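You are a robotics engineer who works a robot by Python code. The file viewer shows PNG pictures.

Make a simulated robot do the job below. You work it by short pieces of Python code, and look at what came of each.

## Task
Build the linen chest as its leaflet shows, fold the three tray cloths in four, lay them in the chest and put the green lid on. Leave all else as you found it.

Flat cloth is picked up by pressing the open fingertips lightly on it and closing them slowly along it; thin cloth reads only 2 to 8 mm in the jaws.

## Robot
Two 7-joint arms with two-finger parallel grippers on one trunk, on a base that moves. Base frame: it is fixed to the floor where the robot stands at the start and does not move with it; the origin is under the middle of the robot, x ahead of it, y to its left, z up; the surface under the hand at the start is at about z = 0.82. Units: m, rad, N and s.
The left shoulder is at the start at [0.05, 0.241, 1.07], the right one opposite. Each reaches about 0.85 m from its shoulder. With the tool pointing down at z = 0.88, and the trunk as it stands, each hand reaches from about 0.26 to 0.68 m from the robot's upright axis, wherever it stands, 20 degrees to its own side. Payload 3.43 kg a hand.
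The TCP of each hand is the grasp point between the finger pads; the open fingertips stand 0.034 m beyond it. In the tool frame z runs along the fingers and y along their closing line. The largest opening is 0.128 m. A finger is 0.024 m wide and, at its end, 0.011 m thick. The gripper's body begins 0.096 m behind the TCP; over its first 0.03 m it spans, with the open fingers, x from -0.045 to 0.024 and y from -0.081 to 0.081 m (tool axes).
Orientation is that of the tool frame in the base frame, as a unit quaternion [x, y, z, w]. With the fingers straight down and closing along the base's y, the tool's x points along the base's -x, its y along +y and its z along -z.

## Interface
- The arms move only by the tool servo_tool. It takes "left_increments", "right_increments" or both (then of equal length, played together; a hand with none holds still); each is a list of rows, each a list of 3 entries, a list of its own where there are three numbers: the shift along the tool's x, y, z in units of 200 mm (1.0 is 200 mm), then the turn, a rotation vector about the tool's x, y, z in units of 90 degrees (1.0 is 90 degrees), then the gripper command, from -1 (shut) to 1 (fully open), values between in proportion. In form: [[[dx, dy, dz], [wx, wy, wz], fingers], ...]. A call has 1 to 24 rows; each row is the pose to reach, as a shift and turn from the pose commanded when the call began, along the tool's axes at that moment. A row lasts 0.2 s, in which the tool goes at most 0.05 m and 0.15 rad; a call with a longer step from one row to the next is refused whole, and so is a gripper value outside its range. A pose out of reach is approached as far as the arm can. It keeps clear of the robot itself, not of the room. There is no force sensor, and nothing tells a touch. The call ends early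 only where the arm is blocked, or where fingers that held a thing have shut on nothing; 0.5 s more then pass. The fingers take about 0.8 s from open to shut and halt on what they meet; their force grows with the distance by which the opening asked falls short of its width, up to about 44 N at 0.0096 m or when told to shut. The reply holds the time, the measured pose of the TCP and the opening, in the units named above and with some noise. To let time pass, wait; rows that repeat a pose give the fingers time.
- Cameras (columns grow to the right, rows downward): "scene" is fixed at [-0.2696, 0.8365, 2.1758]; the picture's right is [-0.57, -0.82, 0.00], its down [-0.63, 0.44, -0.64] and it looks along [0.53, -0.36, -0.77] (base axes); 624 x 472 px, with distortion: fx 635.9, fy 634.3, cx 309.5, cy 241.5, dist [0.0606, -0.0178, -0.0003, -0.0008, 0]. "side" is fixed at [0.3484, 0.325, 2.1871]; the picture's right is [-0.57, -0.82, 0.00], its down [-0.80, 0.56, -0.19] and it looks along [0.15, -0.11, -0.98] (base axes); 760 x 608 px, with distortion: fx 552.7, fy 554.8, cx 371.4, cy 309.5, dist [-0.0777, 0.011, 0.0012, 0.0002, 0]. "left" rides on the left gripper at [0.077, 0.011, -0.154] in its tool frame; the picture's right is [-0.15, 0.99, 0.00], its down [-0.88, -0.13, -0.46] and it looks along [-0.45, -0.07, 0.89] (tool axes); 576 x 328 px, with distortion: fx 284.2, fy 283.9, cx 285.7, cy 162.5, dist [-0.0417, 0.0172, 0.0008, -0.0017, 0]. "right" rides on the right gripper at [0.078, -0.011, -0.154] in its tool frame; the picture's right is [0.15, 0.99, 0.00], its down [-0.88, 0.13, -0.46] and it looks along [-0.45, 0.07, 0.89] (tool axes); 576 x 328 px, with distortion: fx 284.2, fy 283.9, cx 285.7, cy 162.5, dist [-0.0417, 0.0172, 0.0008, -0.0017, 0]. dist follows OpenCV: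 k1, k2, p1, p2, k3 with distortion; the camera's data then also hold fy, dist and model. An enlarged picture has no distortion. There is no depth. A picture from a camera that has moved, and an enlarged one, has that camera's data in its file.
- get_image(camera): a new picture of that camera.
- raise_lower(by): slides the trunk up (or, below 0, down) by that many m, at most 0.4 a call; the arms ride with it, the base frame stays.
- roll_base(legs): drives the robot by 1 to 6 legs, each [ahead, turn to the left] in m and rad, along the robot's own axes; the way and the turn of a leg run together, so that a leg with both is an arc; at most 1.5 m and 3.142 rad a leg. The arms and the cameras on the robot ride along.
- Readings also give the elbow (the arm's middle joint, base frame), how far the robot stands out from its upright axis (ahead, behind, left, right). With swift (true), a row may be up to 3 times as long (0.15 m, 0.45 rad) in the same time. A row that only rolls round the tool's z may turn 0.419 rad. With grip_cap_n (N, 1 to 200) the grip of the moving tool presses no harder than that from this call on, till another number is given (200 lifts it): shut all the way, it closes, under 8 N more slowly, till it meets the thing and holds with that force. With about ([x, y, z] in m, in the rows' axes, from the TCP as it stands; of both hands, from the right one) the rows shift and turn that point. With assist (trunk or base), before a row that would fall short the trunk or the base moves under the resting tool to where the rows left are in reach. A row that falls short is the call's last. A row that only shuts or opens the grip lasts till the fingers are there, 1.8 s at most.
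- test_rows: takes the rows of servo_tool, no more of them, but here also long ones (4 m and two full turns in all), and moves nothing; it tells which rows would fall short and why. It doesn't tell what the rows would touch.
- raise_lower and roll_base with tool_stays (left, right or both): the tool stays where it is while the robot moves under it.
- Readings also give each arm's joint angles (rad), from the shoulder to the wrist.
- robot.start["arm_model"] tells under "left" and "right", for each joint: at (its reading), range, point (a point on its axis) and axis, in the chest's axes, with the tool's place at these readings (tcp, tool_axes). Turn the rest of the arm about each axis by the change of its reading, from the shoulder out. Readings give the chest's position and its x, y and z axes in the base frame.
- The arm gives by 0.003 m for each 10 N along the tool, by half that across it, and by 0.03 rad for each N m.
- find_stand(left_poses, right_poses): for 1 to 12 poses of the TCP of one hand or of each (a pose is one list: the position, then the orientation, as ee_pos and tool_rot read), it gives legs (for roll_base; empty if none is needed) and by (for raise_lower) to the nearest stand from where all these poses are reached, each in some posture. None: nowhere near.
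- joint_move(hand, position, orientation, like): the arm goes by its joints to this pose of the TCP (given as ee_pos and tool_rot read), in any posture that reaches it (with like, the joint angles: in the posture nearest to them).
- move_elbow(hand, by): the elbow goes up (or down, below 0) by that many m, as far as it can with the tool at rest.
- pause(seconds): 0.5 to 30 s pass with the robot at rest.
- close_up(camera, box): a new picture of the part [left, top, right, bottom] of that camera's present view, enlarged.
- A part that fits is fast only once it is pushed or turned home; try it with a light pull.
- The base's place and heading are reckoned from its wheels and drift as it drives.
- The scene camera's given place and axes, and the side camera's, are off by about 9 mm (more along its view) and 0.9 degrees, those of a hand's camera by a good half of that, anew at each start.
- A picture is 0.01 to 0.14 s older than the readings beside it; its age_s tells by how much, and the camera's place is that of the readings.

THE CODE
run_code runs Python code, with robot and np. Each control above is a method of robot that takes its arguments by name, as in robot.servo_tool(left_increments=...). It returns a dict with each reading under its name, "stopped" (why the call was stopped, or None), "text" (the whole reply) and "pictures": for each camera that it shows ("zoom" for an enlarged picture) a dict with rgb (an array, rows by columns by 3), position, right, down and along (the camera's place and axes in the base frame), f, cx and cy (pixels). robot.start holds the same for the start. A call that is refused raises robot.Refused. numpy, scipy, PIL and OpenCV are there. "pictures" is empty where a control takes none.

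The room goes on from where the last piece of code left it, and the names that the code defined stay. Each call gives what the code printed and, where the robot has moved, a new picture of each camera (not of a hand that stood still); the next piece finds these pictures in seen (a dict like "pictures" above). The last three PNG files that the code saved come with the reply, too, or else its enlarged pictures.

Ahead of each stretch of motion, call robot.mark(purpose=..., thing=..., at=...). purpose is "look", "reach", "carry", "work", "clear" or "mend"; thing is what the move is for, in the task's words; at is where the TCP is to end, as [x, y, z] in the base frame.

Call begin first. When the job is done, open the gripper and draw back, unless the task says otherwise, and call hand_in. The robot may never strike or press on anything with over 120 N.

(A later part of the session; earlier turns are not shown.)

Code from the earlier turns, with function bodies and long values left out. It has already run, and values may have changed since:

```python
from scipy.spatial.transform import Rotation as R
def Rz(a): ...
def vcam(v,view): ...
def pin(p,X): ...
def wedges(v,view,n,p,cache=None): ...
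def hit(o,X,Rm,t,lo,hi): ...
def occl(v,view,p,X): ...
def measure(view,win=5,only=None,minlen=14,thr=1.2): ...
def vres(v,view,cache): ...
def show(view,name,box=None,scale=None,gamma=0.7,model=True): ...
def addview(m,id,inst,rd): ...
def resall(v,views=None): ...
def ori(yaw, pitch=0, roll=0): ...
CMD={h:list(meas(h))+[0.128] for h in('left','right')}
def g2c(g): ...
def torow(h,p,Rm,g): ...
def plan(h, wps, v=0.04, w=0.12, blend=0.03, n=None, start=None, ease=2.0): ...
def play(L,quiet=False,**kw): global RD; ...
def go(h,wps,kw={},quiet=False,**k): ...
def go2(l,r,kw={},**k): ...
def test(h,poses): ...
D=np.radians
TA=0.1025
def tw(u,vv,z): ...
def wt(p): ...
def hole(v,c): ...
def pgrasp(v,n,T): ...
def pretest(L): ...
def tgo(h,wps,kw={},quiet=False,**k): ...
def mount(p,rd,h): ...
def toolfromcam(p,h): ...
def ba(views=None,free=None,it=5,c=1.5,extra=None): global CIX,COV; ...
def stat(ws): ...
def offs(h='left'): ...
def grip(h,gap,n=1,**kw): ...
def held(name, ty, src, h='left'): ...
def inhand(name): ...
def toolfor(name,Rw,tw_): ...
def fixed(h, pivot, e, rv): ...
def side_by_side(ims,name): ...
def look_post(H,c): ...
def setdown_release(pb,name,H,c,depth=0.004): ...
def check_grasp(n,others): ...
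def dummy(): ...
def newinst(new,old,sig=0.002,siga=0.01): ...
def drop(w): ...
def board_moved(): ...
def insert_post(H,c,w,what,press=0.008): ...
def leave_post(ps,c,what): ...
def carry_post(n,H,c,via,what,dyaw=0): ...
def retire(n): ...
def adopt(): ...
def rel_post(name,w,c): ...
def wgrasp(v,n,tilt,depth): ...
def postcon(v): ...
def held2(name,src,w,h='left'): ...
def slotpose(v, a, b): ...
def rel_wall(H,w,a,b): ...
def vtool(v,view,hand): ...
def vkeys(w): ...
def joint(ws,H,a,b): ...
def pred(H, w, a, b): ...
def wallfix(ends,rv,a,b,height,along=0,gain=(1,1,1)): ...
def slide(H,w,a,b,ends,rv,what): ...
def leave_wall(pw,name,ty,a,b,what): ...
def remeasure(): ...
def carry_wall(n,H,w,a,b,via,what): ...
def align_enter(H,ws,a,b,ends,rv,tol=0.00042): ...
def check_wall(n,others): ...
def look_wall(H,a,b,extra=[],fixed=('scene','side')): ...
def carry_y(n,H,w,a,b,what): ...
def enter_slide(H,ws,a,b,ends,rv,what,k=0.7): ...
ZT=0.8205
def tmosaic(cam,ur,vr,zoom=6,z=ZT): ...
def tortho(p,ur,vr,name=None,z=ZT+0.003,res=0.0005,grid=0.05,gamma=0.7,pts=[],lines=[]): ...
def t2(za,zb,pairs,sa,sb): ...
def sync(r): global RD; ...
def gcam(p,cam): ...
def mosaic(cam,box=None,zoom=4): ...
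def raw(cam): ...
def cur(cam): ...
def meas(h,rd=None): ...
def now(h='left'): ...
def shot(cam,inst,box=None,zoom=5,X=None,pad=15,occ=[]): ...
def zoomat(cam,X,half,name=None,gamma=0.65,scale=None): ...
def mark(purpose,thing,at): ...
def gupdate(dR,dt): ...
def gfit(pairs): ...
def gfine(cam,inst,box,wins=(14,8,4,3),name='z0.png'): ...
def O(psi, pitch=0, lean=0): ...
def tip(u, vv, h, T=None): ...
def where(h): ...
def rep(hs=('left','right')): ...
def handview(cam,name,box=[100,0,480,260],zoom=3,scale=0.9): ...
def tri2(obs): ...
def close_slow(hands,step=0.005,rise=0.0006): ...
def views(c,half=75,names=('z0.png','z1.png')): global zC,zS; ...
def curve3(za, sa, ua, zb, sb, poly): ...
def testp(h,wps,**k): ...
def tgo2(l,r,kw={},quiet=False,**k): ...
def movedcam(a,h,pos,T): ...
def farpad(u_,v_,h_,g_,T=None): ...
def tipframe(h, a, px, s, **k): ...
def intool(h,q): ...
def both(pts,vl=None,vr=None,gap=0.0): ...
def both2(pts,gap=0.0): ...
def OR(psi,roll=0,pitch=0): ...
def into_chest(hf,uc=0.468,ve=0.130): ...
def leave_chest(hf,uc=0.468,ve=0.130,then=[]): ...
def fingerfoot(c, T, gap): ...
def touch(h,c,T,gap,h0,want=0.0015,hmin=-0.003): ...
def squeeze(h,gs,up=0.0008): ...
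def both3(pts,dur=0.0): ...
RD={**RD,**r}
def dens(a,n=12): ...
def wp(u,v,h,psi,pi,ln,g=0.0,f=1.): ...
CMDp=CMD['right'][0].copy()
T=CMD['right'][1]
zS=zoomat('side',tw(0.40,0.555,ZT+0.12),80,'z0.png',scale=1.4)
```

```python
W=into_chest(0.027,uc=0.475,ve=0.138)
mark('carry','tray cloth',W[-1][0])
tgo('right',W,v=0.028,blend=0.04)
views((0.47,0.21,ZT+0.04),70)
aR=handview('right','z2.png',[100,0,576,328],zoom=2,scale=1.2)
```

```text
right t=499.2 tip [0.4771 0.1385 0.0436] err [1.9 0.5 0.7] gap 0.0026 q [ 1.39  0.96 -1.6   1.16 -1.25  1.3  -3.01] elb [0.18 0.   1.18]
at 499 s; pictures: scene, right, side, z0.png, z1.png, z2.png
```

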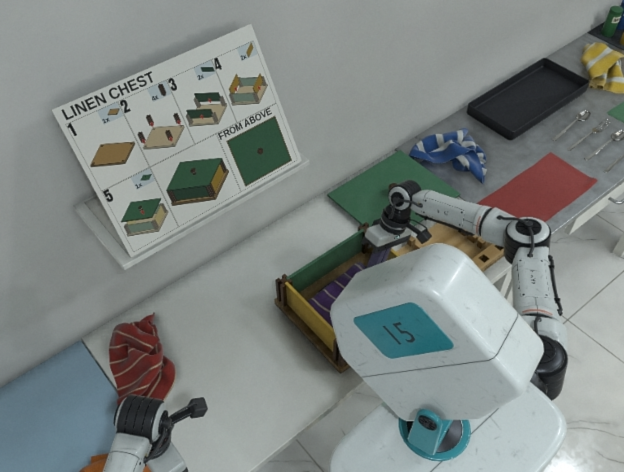

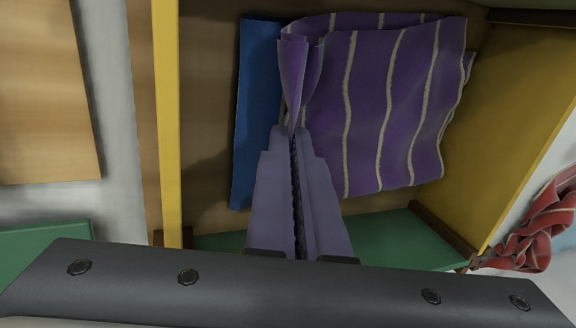

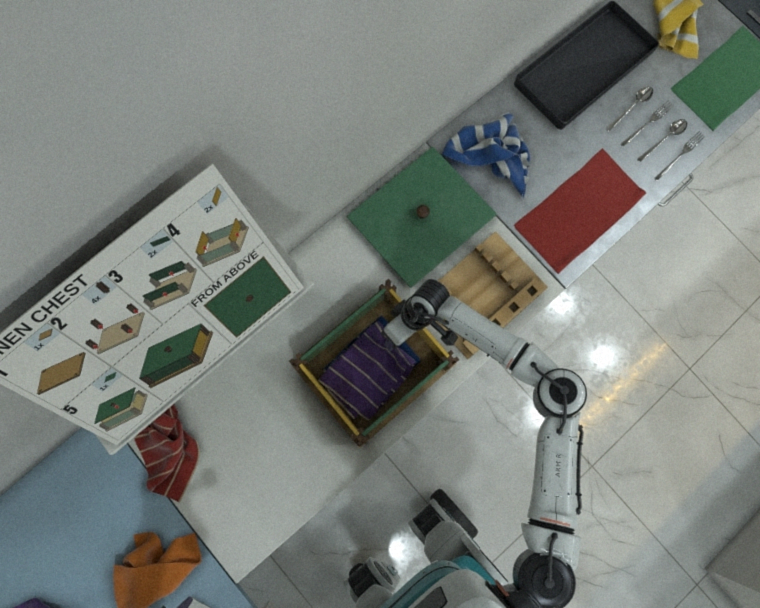

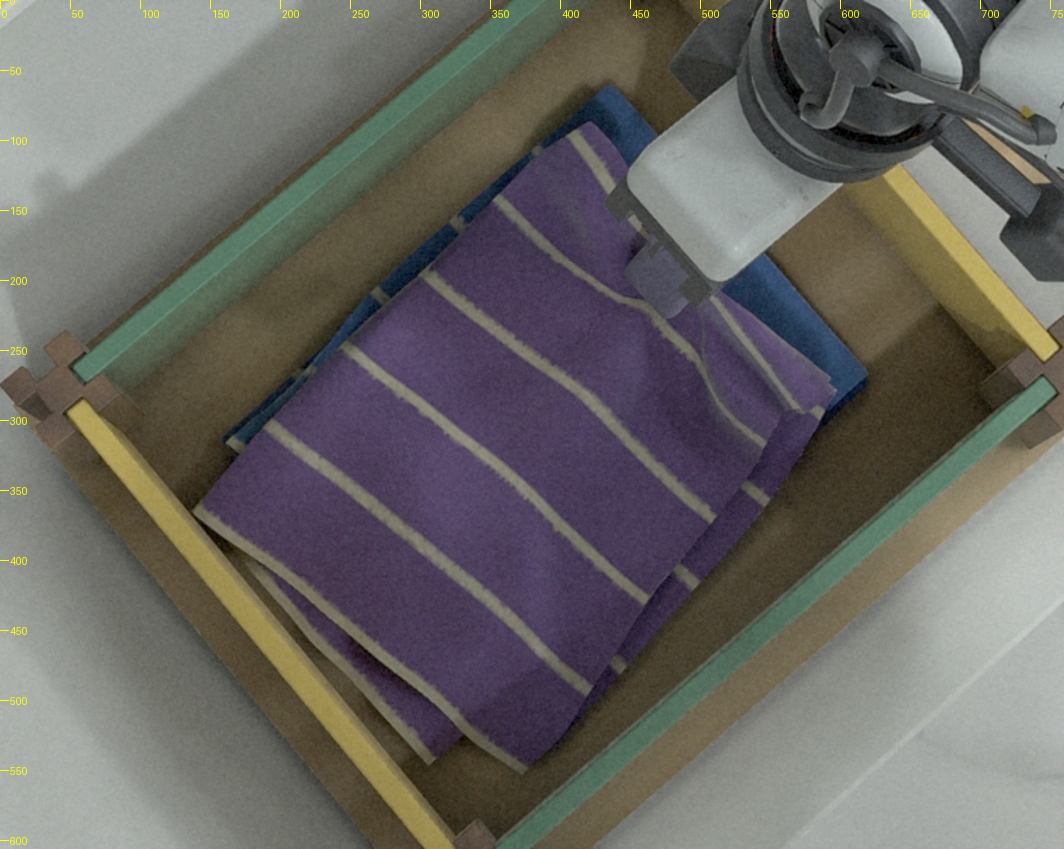

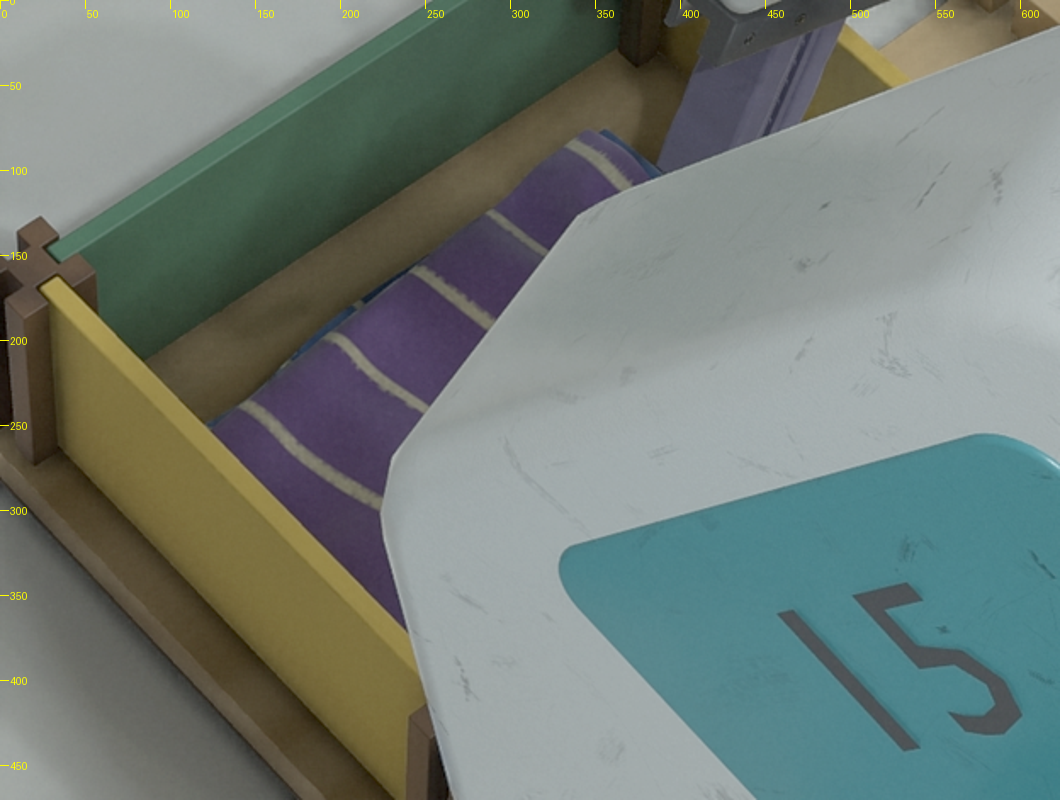

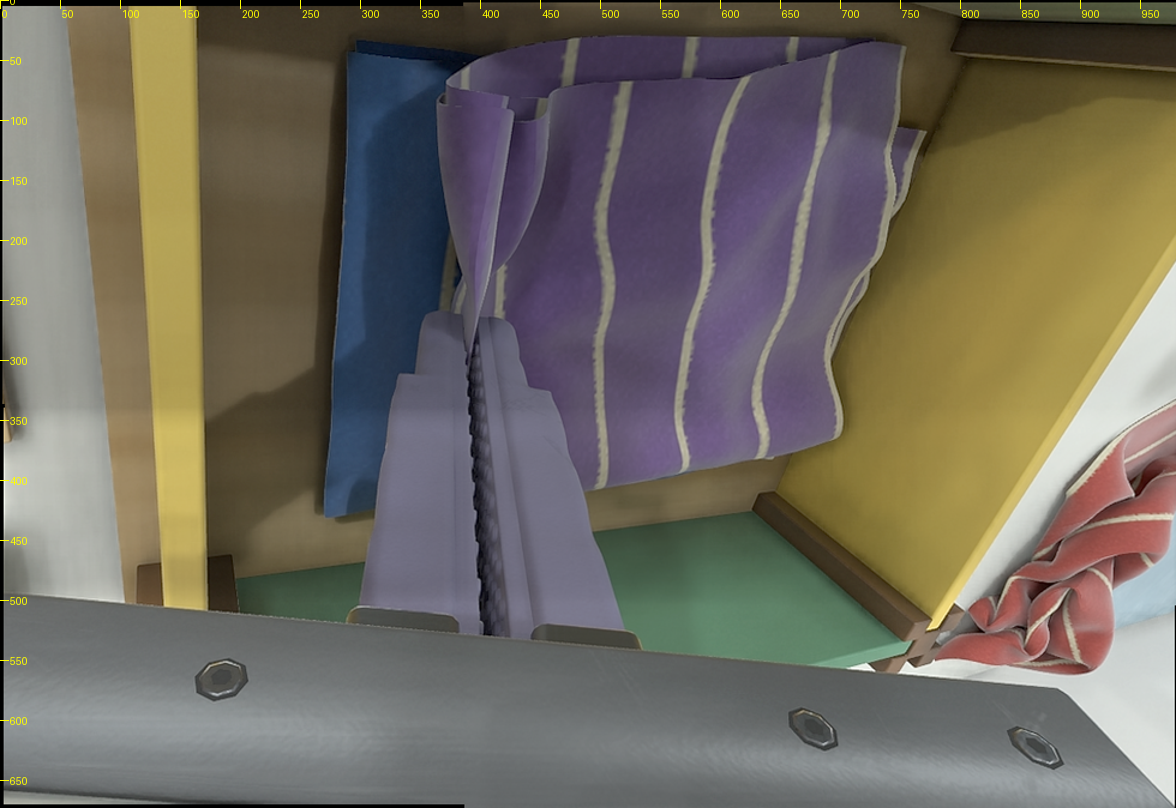

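```python
for nm,a,b in [('top near',(525,770),(905,45)),('2nd near',(430,763),(926,131)),('top far',(195,512),(842,436)),('s1 near',(587,693),(833,55)),('s2',(645,602),(745,77)),('s3',(713,520),(625,82)),('low s9',(622,668),(793,37)),('low s8',(695,587),(692,37)),('low s7',(768,503),(573,40))]:
    q,e=tri2([(zS,a,1.4),(aR,b,1.2)]);print(nm,q.round(4),np.round(e,4))
aR2=handview('right','z2.png',[400,0,520,200],zoom=5,scale=1.1)
zS2=zoomat('side',tw(0.45,0.30,ZT+0.035),45,'z0.png',scale=1.4)
```

```text
top near [0.3777 0.2928 0.0213] [0.0004 0.0004]
2nd near [0.4023 0.3171 0.0236] [0.0003 0.0003]
top far [0.5241 0.3234 0.0397] [0.0015 0.0015]
s1 near [0.3843 0.258  0.0259] [0.0001 0.0001]
s2 [0.3947 0.2209 0.0318] [0.0001 0.0001]
s3 [0.4008 0.1825 0.0281] [0.0001 0.0001]
low s9 [0.3821 0.2424 0.0231] [0.0005 0.0005]
low s8 [0.3869 0.2033 0.0254] [0.0002 0.0002]
low s7 [0.3925 0.1633 0.0282] [0.0002 0.0002]
at 499 s; pictures: z2.png, z0.png
```

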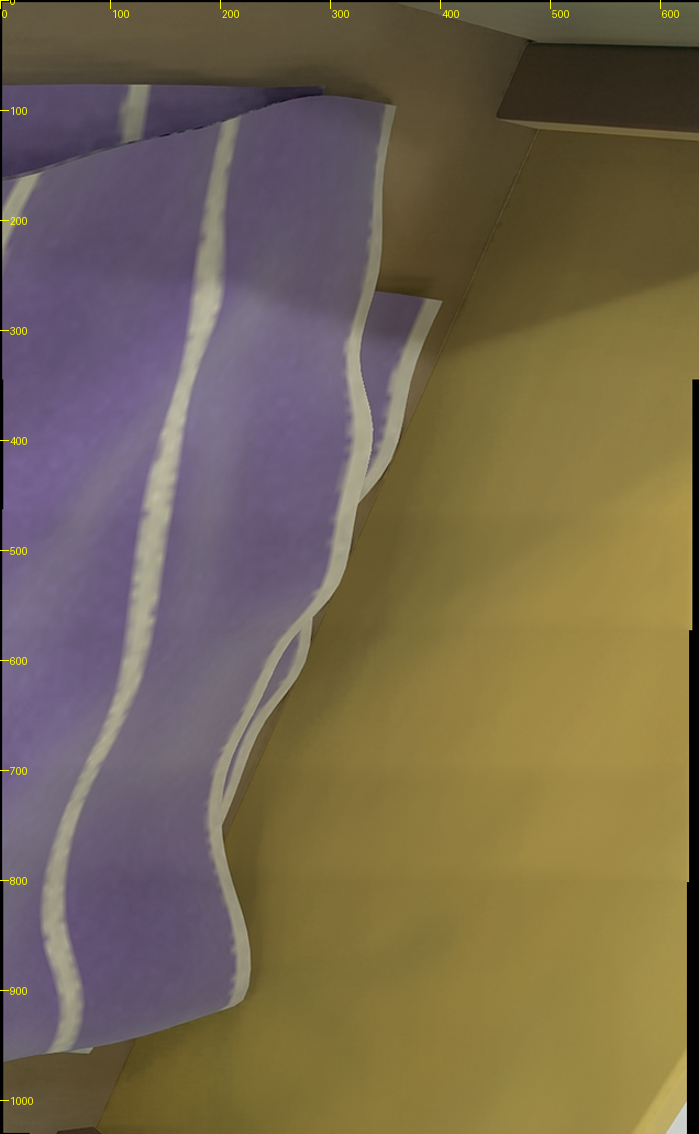

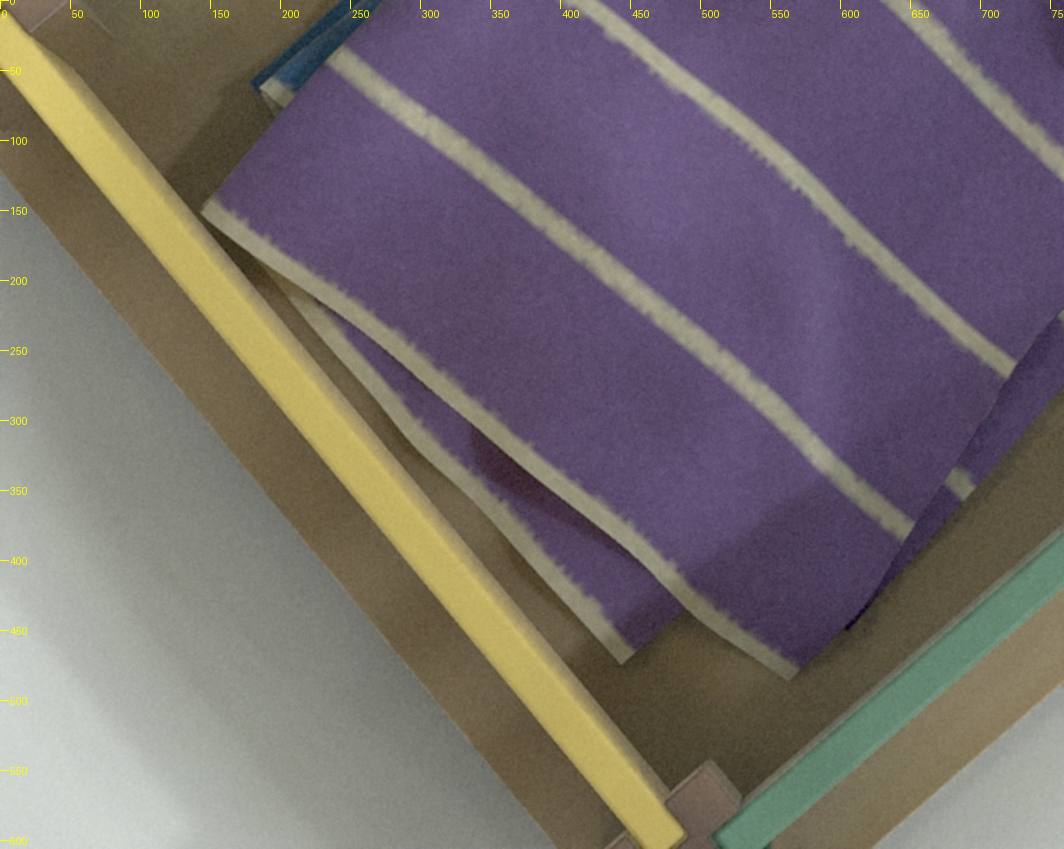

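```python
aR3=handview('right','z2.png',[240,10,360,150],zoom=6,scale=1.3)
zS3=zoomat('side',tw(0.42,0.14,ZT+0.04),25,'z0.png',scale=1.4)
zS4=zoomat('side',tw(0.53,0.22,ZT+0.035),50,'z1.png',scale=1.4)
```

```text
at 499 s; pictures: z2.png, z0.png, z1.png
```

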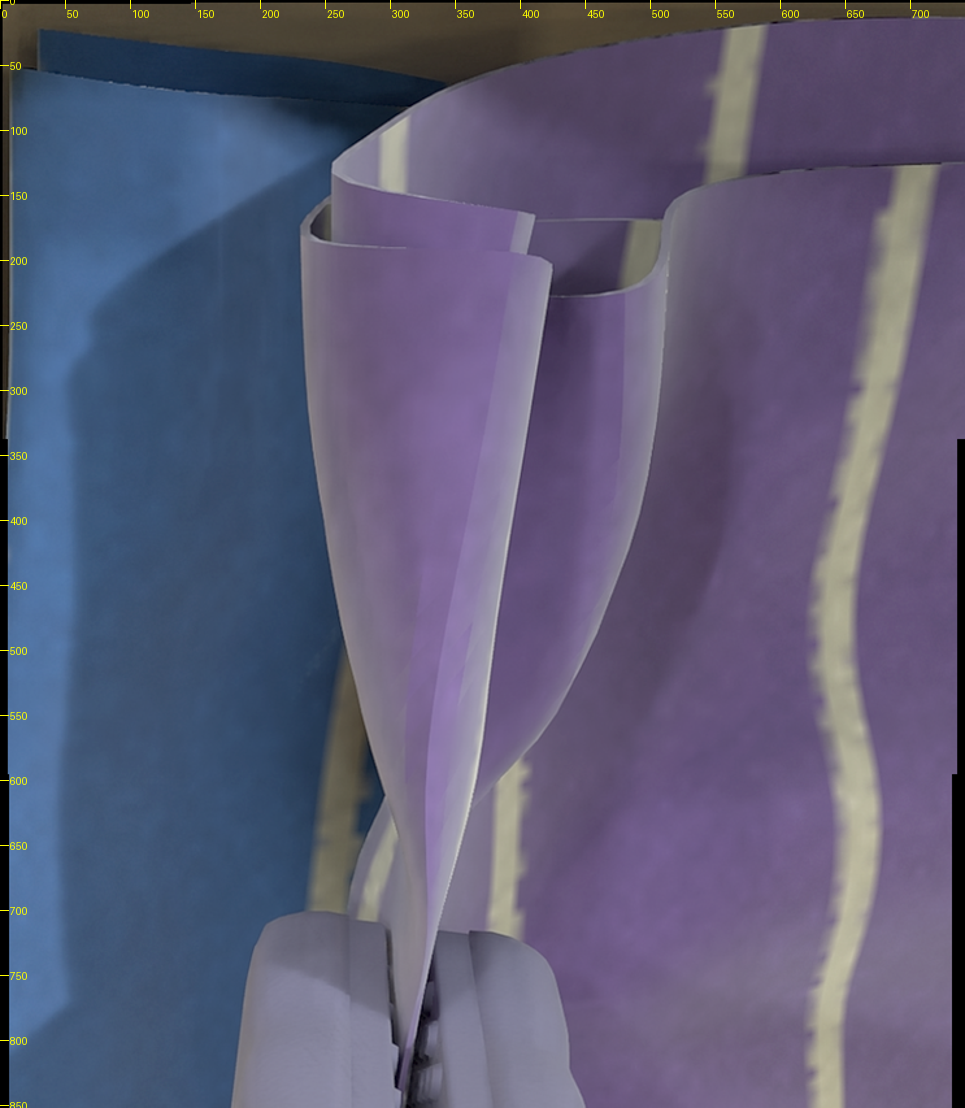

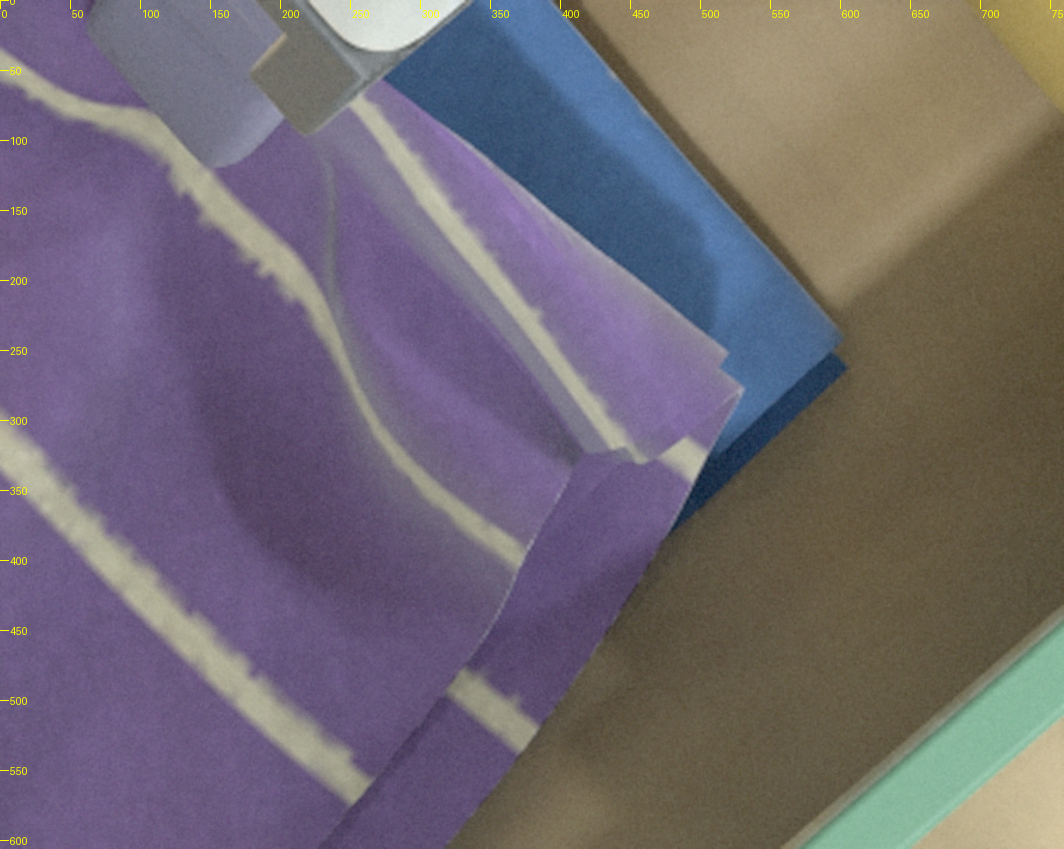

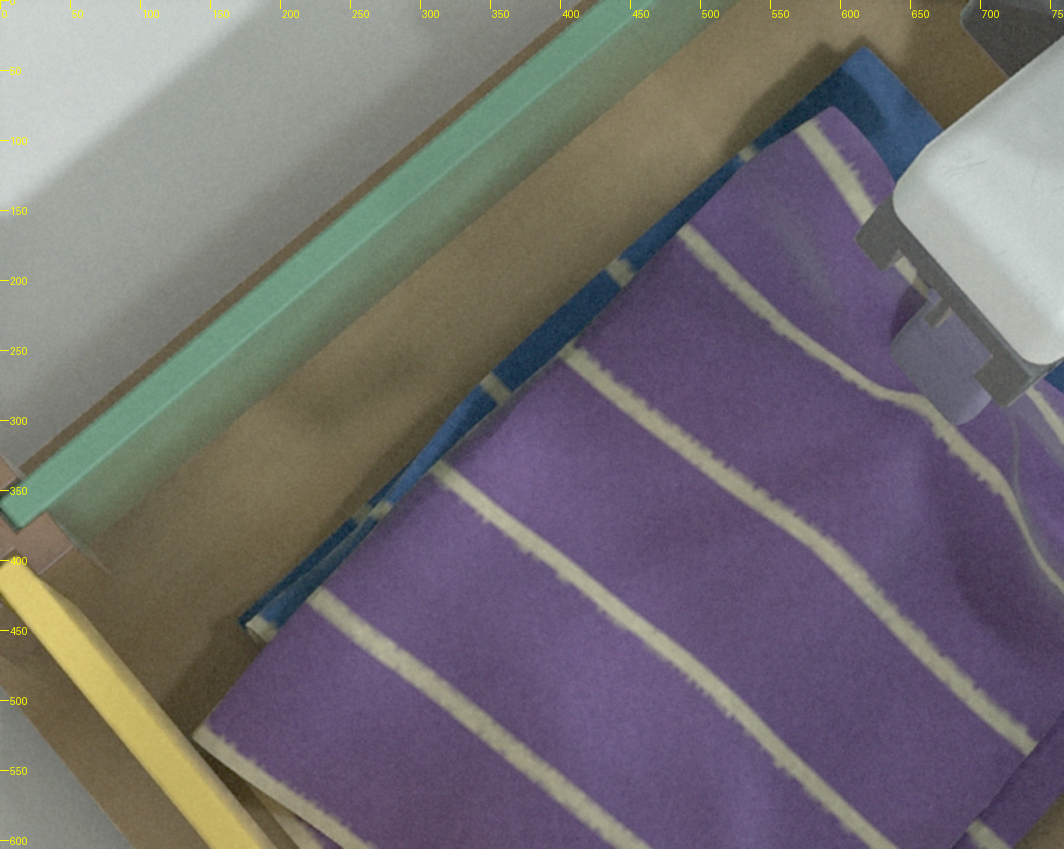

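```python
def ORu(psi,roll=0): return Rz(TA)@R.from_rotvec([D(roll),0,0]).as_matrix()@Rz(-TA)@O(psi)
print(np.abs(ORu(0,20)-OR(0,20)).max())
def wr(u,v,h,psi,ro,g=0.0,f=1.):
    T=ORu(psi,ro);return (tip(u,v,h,T),T,g,f)
W=[wr(0.475,0.165,0.095,-2,16,f=0.8),wr(0.475,0.225,0.17,-6,8),wr(0.47,0.27,0.27,-20,0),wr(0.46,0.37,0.305,-80,0),wr(0.455,0.47,0.27,-140,0),wr(0.455,0.50,0.225,-180,0)]
mark('mend','tray cloth',W[-1][0])
tgo('right',W,v=0.03,w=0.13,blend=0.04)
r=robot.pause(seconds=1.0);RD={**RD,**r}
zC=zoomat('scene',tw(0.455,0.50,ZT+0.14),70,'z1.png',scale=1.7)
aR=handview('right','z2.png',[150,0,430,220],zoom=3,scale=1.2)
zS=zoomat('side',tw(0.455,0.50,ZT+0.14),80,'z0.png',scale=1.4)
```

```text
1.1102230246251565e-16
right t=506.8 tip [0.4552 0.5002 0.2252] err [0.  0.3 0.2] gap 0.0024 q [ 1.94  0.03 -1.84  1.11 -1.13  1.52  1.02] elb [0.28 0.25 1.32]
at 508 s; pictures: scene, right, side, z1.png, z2.png, z0.png
```

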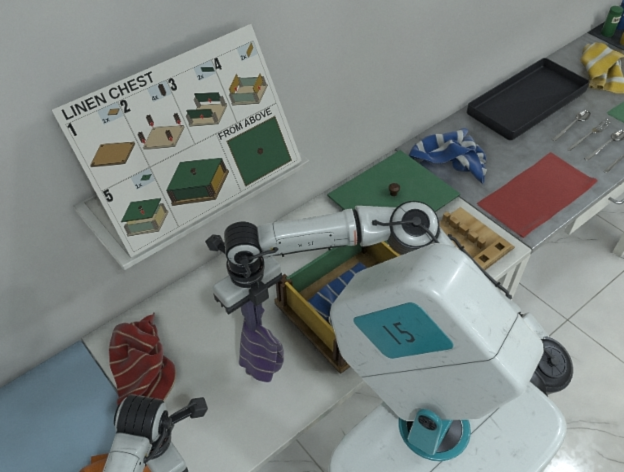

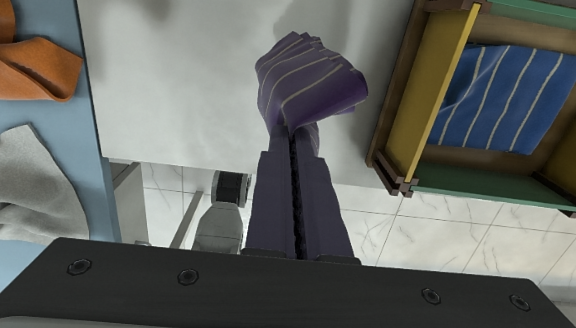

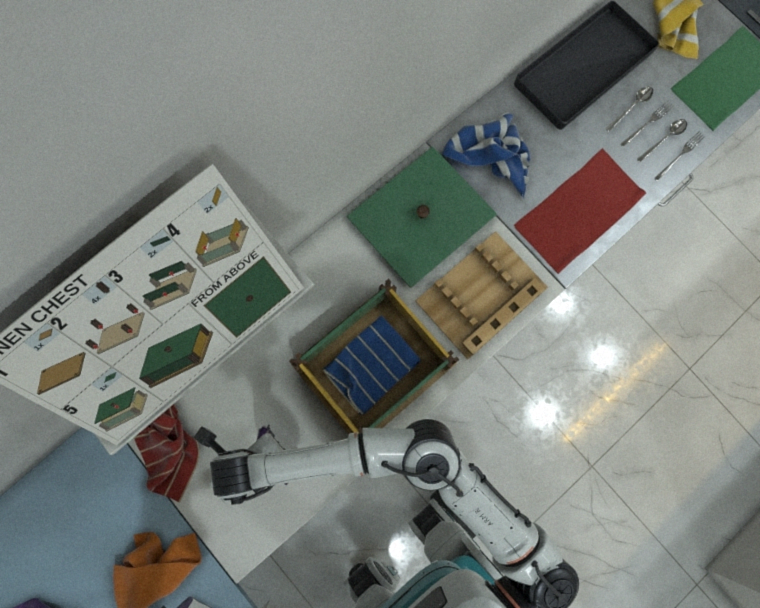

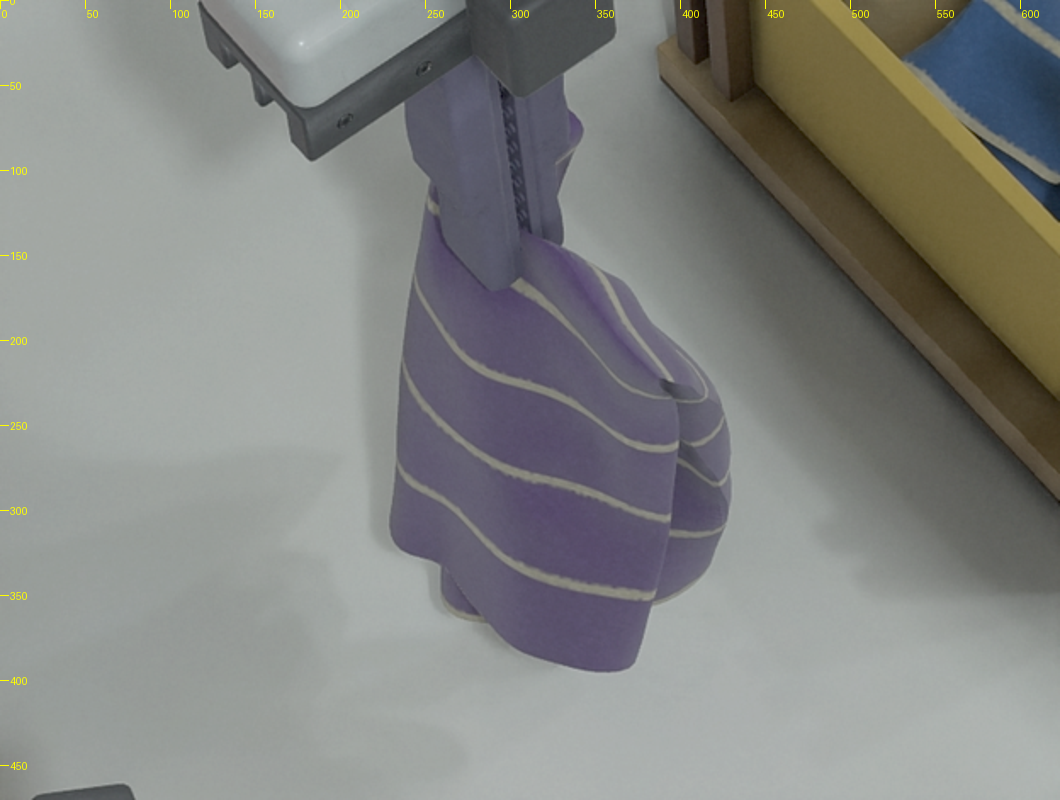

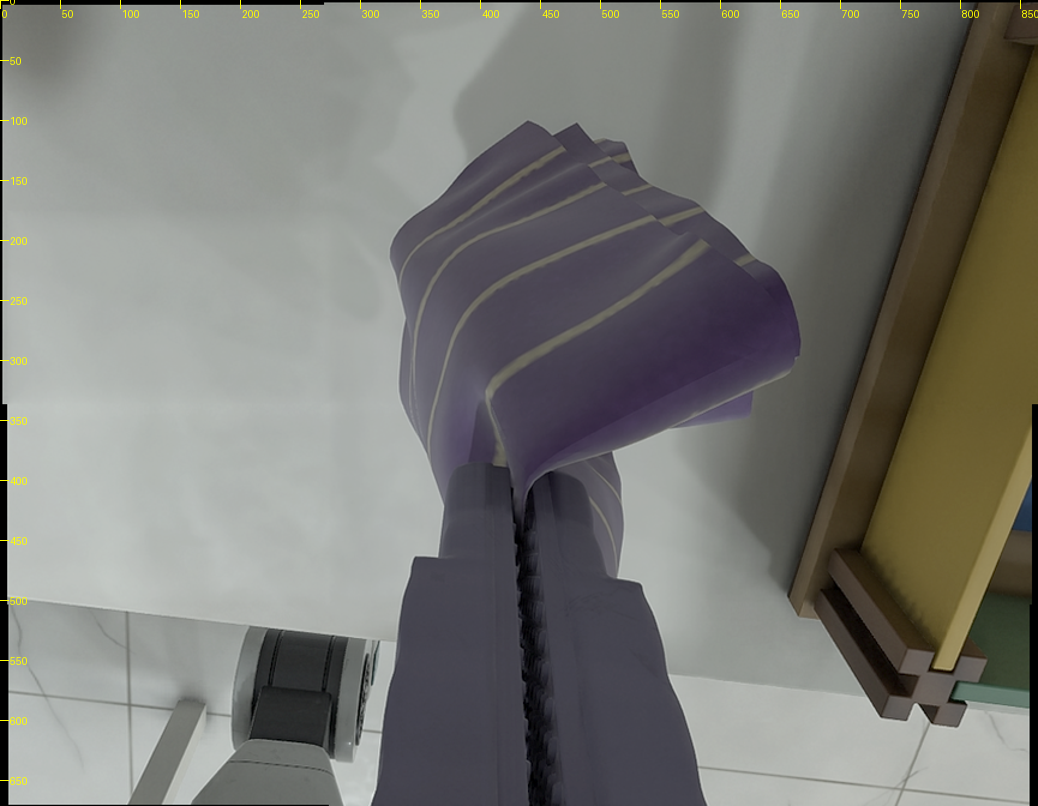

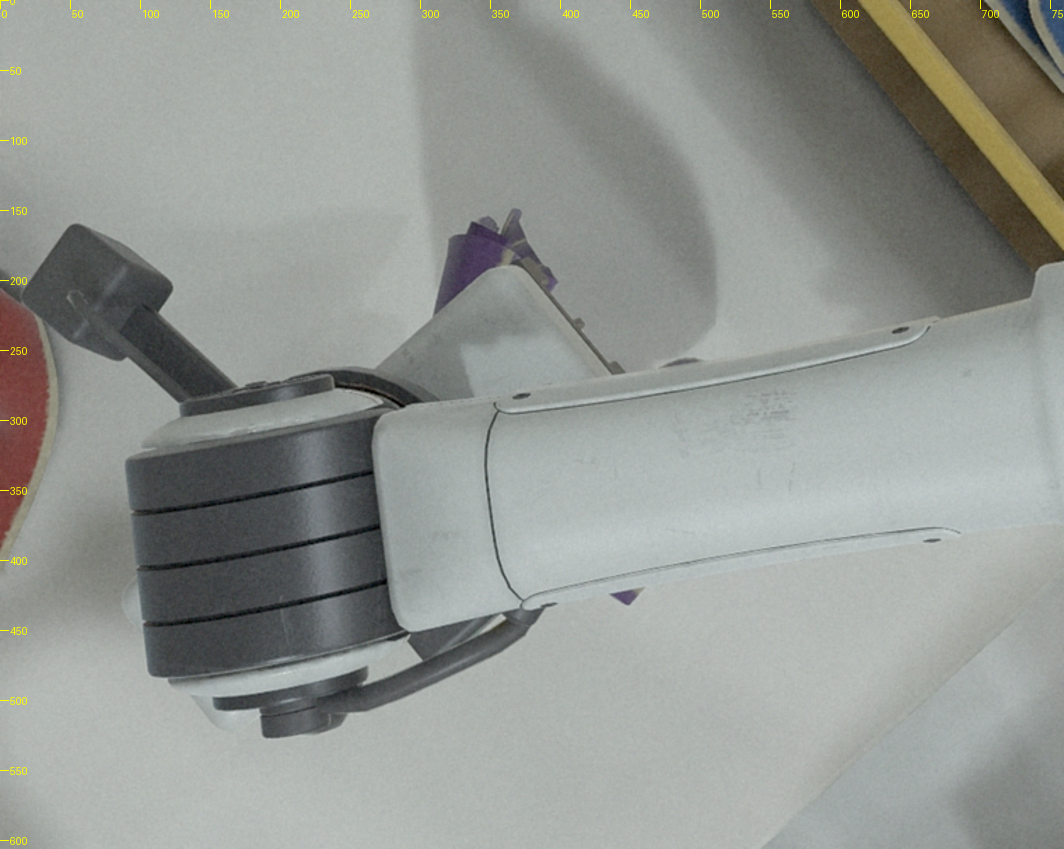

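```python
uc=0.468;hf=0.027
W=[wr(uc-0.005,0.43,0.22,-180,3),wr(uc,0.33,0.19,-180,10),wr(uc,0.24,0.145,-180,15),wr(uc,0.16,hf+0.065,-180,18,f=0.8)]
mark('carry','tray cloth',tip(uc,0.135,hf+0.016,ORu(-180,18)))
tgo('right',W,v=0.028,blend=0.04)
views((0.47,0.21,ZT+0.05),70)
aR=handview('right','z2.png',[0,0,476,328],zoom=2,scale=1.2)
```

```text
right t=511.8 tip [0.4698 0.1605 0.092 ] err [ 1.6  0.5 -0. ] gap 0.0024 q [ 1.68  0.97 -1.9   1.32 -1.14  1.26  0.26] elb [ 0.18 -0.    1.23]
at 512 s; pictures: scene, right, side, z0.png, z1.png, z2.png
```

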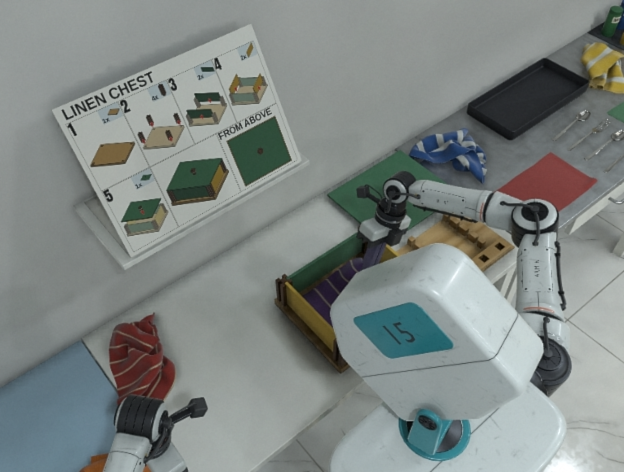

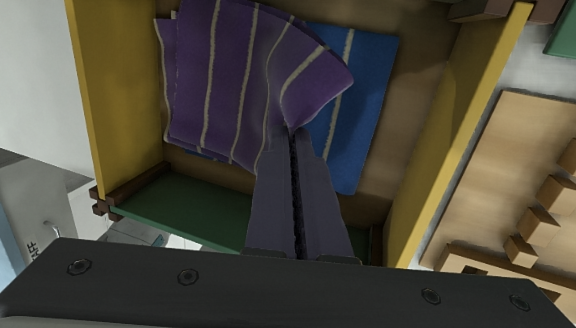

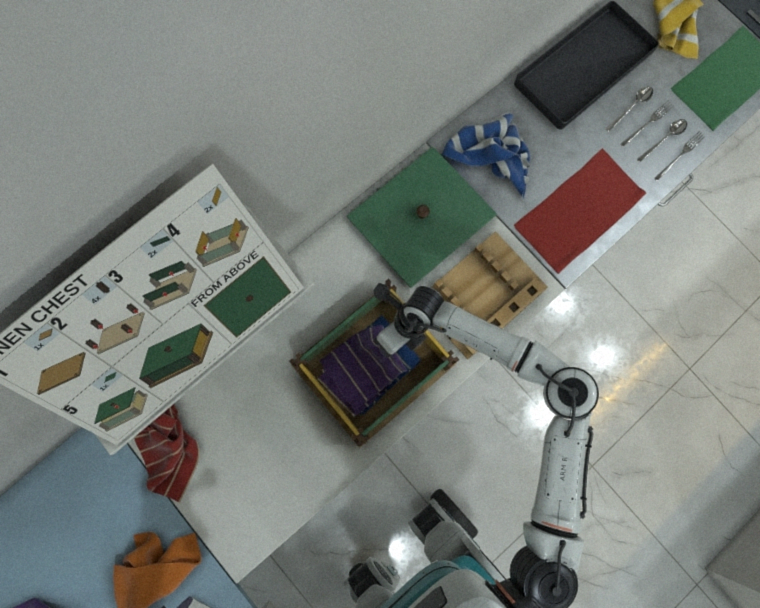

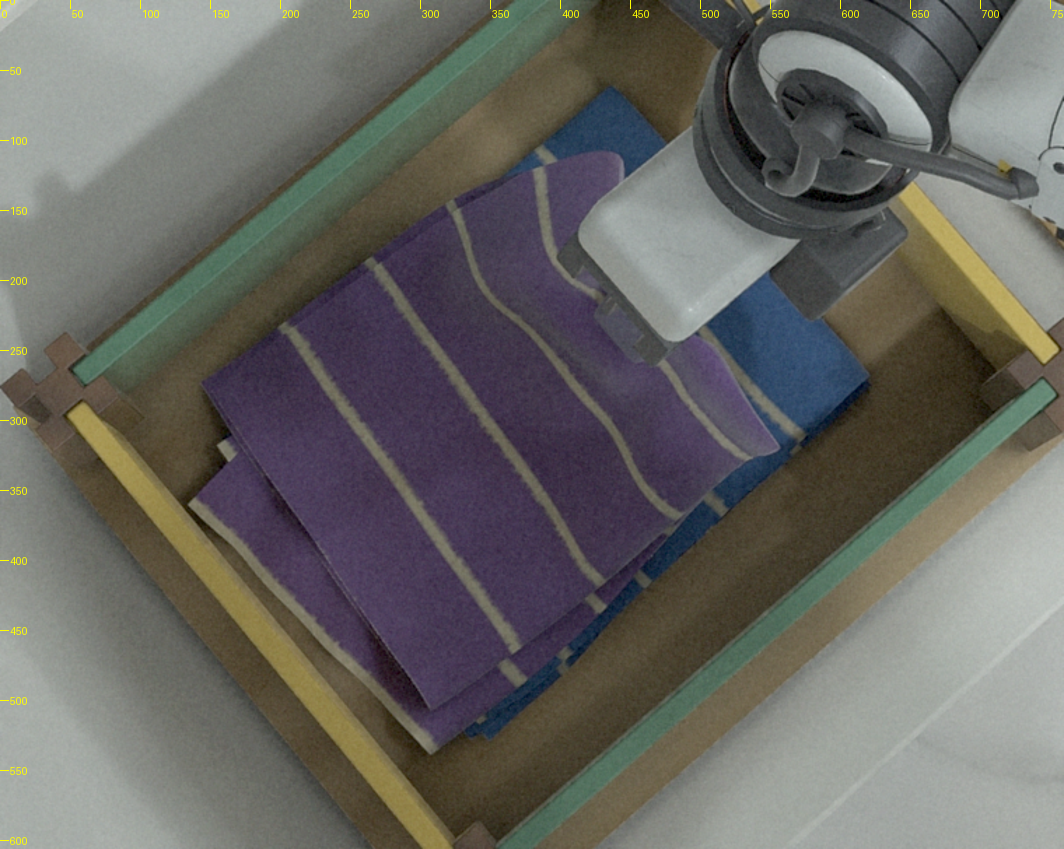

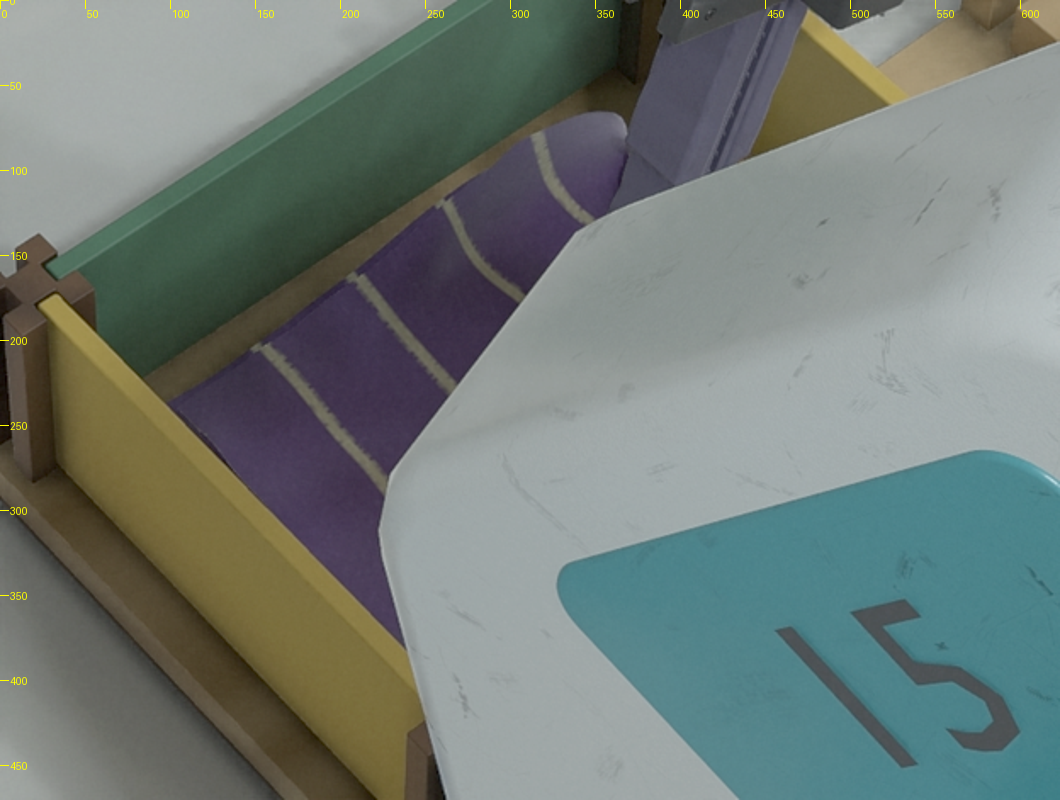

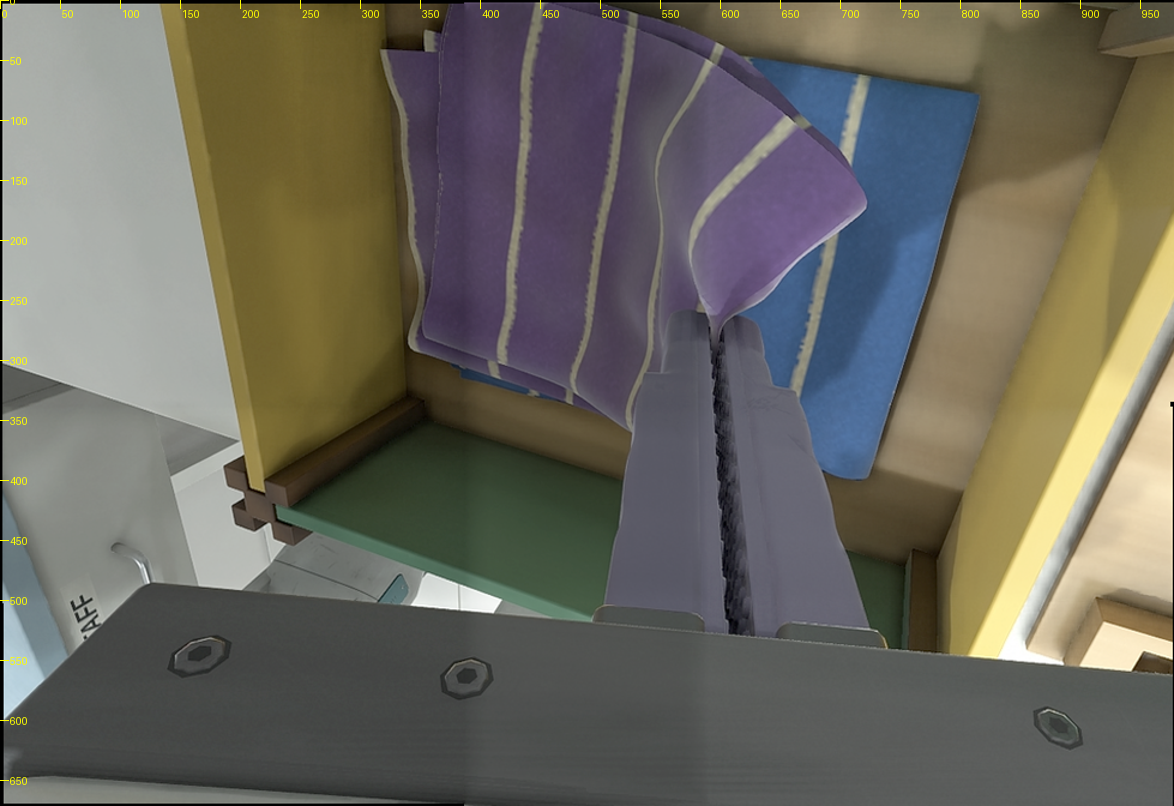

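```python
rw=[wr(0.468,0.20,0.15,-178,12),wr(0.468,0.255,0.26,-165,2),wr(0.45,0.36,0.33,-125,0),wr(0.42,0.46,0.375,-85,0),wr(0.41,0.52,0.39,-62,0)]
lw=[wp(0.36,0.79,0.22,88,-25,3,0.035),wp(0.42,0.68,0.245,85,-72,0,0.03)]
a=plan('right',rw,v=0.03,w=0.13,blend=0.04);b=plan('left',lw,v=0.03,w=0.13,n=len(a))
L_={'left':b,'right':a}
print(len(a),pretest(L_))
```

```text
22 True
at 512 s; pictures: scene, side
```

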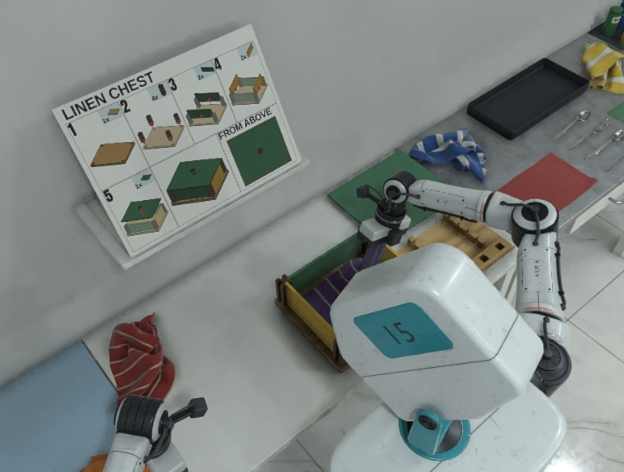

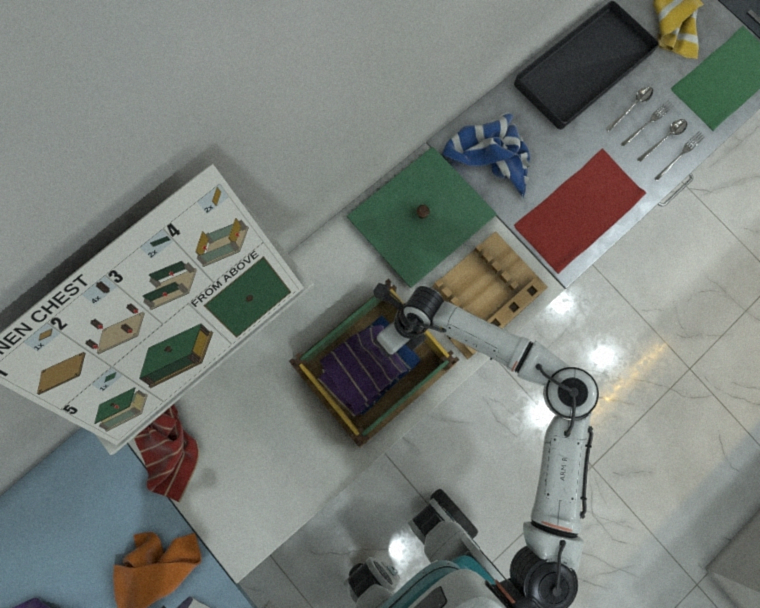

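```python
mark('mend','tray cloth',rw[-1][0])
play(L_)
r=robot.pause(seconds=1.0);RD={**RD,**r}
views((0.42,0.58,ZT+0.26),75)
aL=handview('left','z2.png',[150,0,430,220],zoom=3,scale=1.3)
```

```text
left t=516.6 tip [0.4199 0.6803 0.245 ] err [ 0.   0.2 -0. ] gap 0.0308 q [ 1.51  1.07 -1.7   1.32 -0.27  1.37 -1.7 ] elb [0.15 0.99 1.2 ]
right t=516.6 tip [0.4098 0.5208 0.3901] err [-0.2  0.9  0.1] gap 0.0024 q [ 2.14 -0.07 -1.59  0.88 -1.08  1.87 -1.03] elb [0.25 0.29 1.38]
at 519 s; pictures: scene, right, left, side, z0.png, z1.png, z2.png
```

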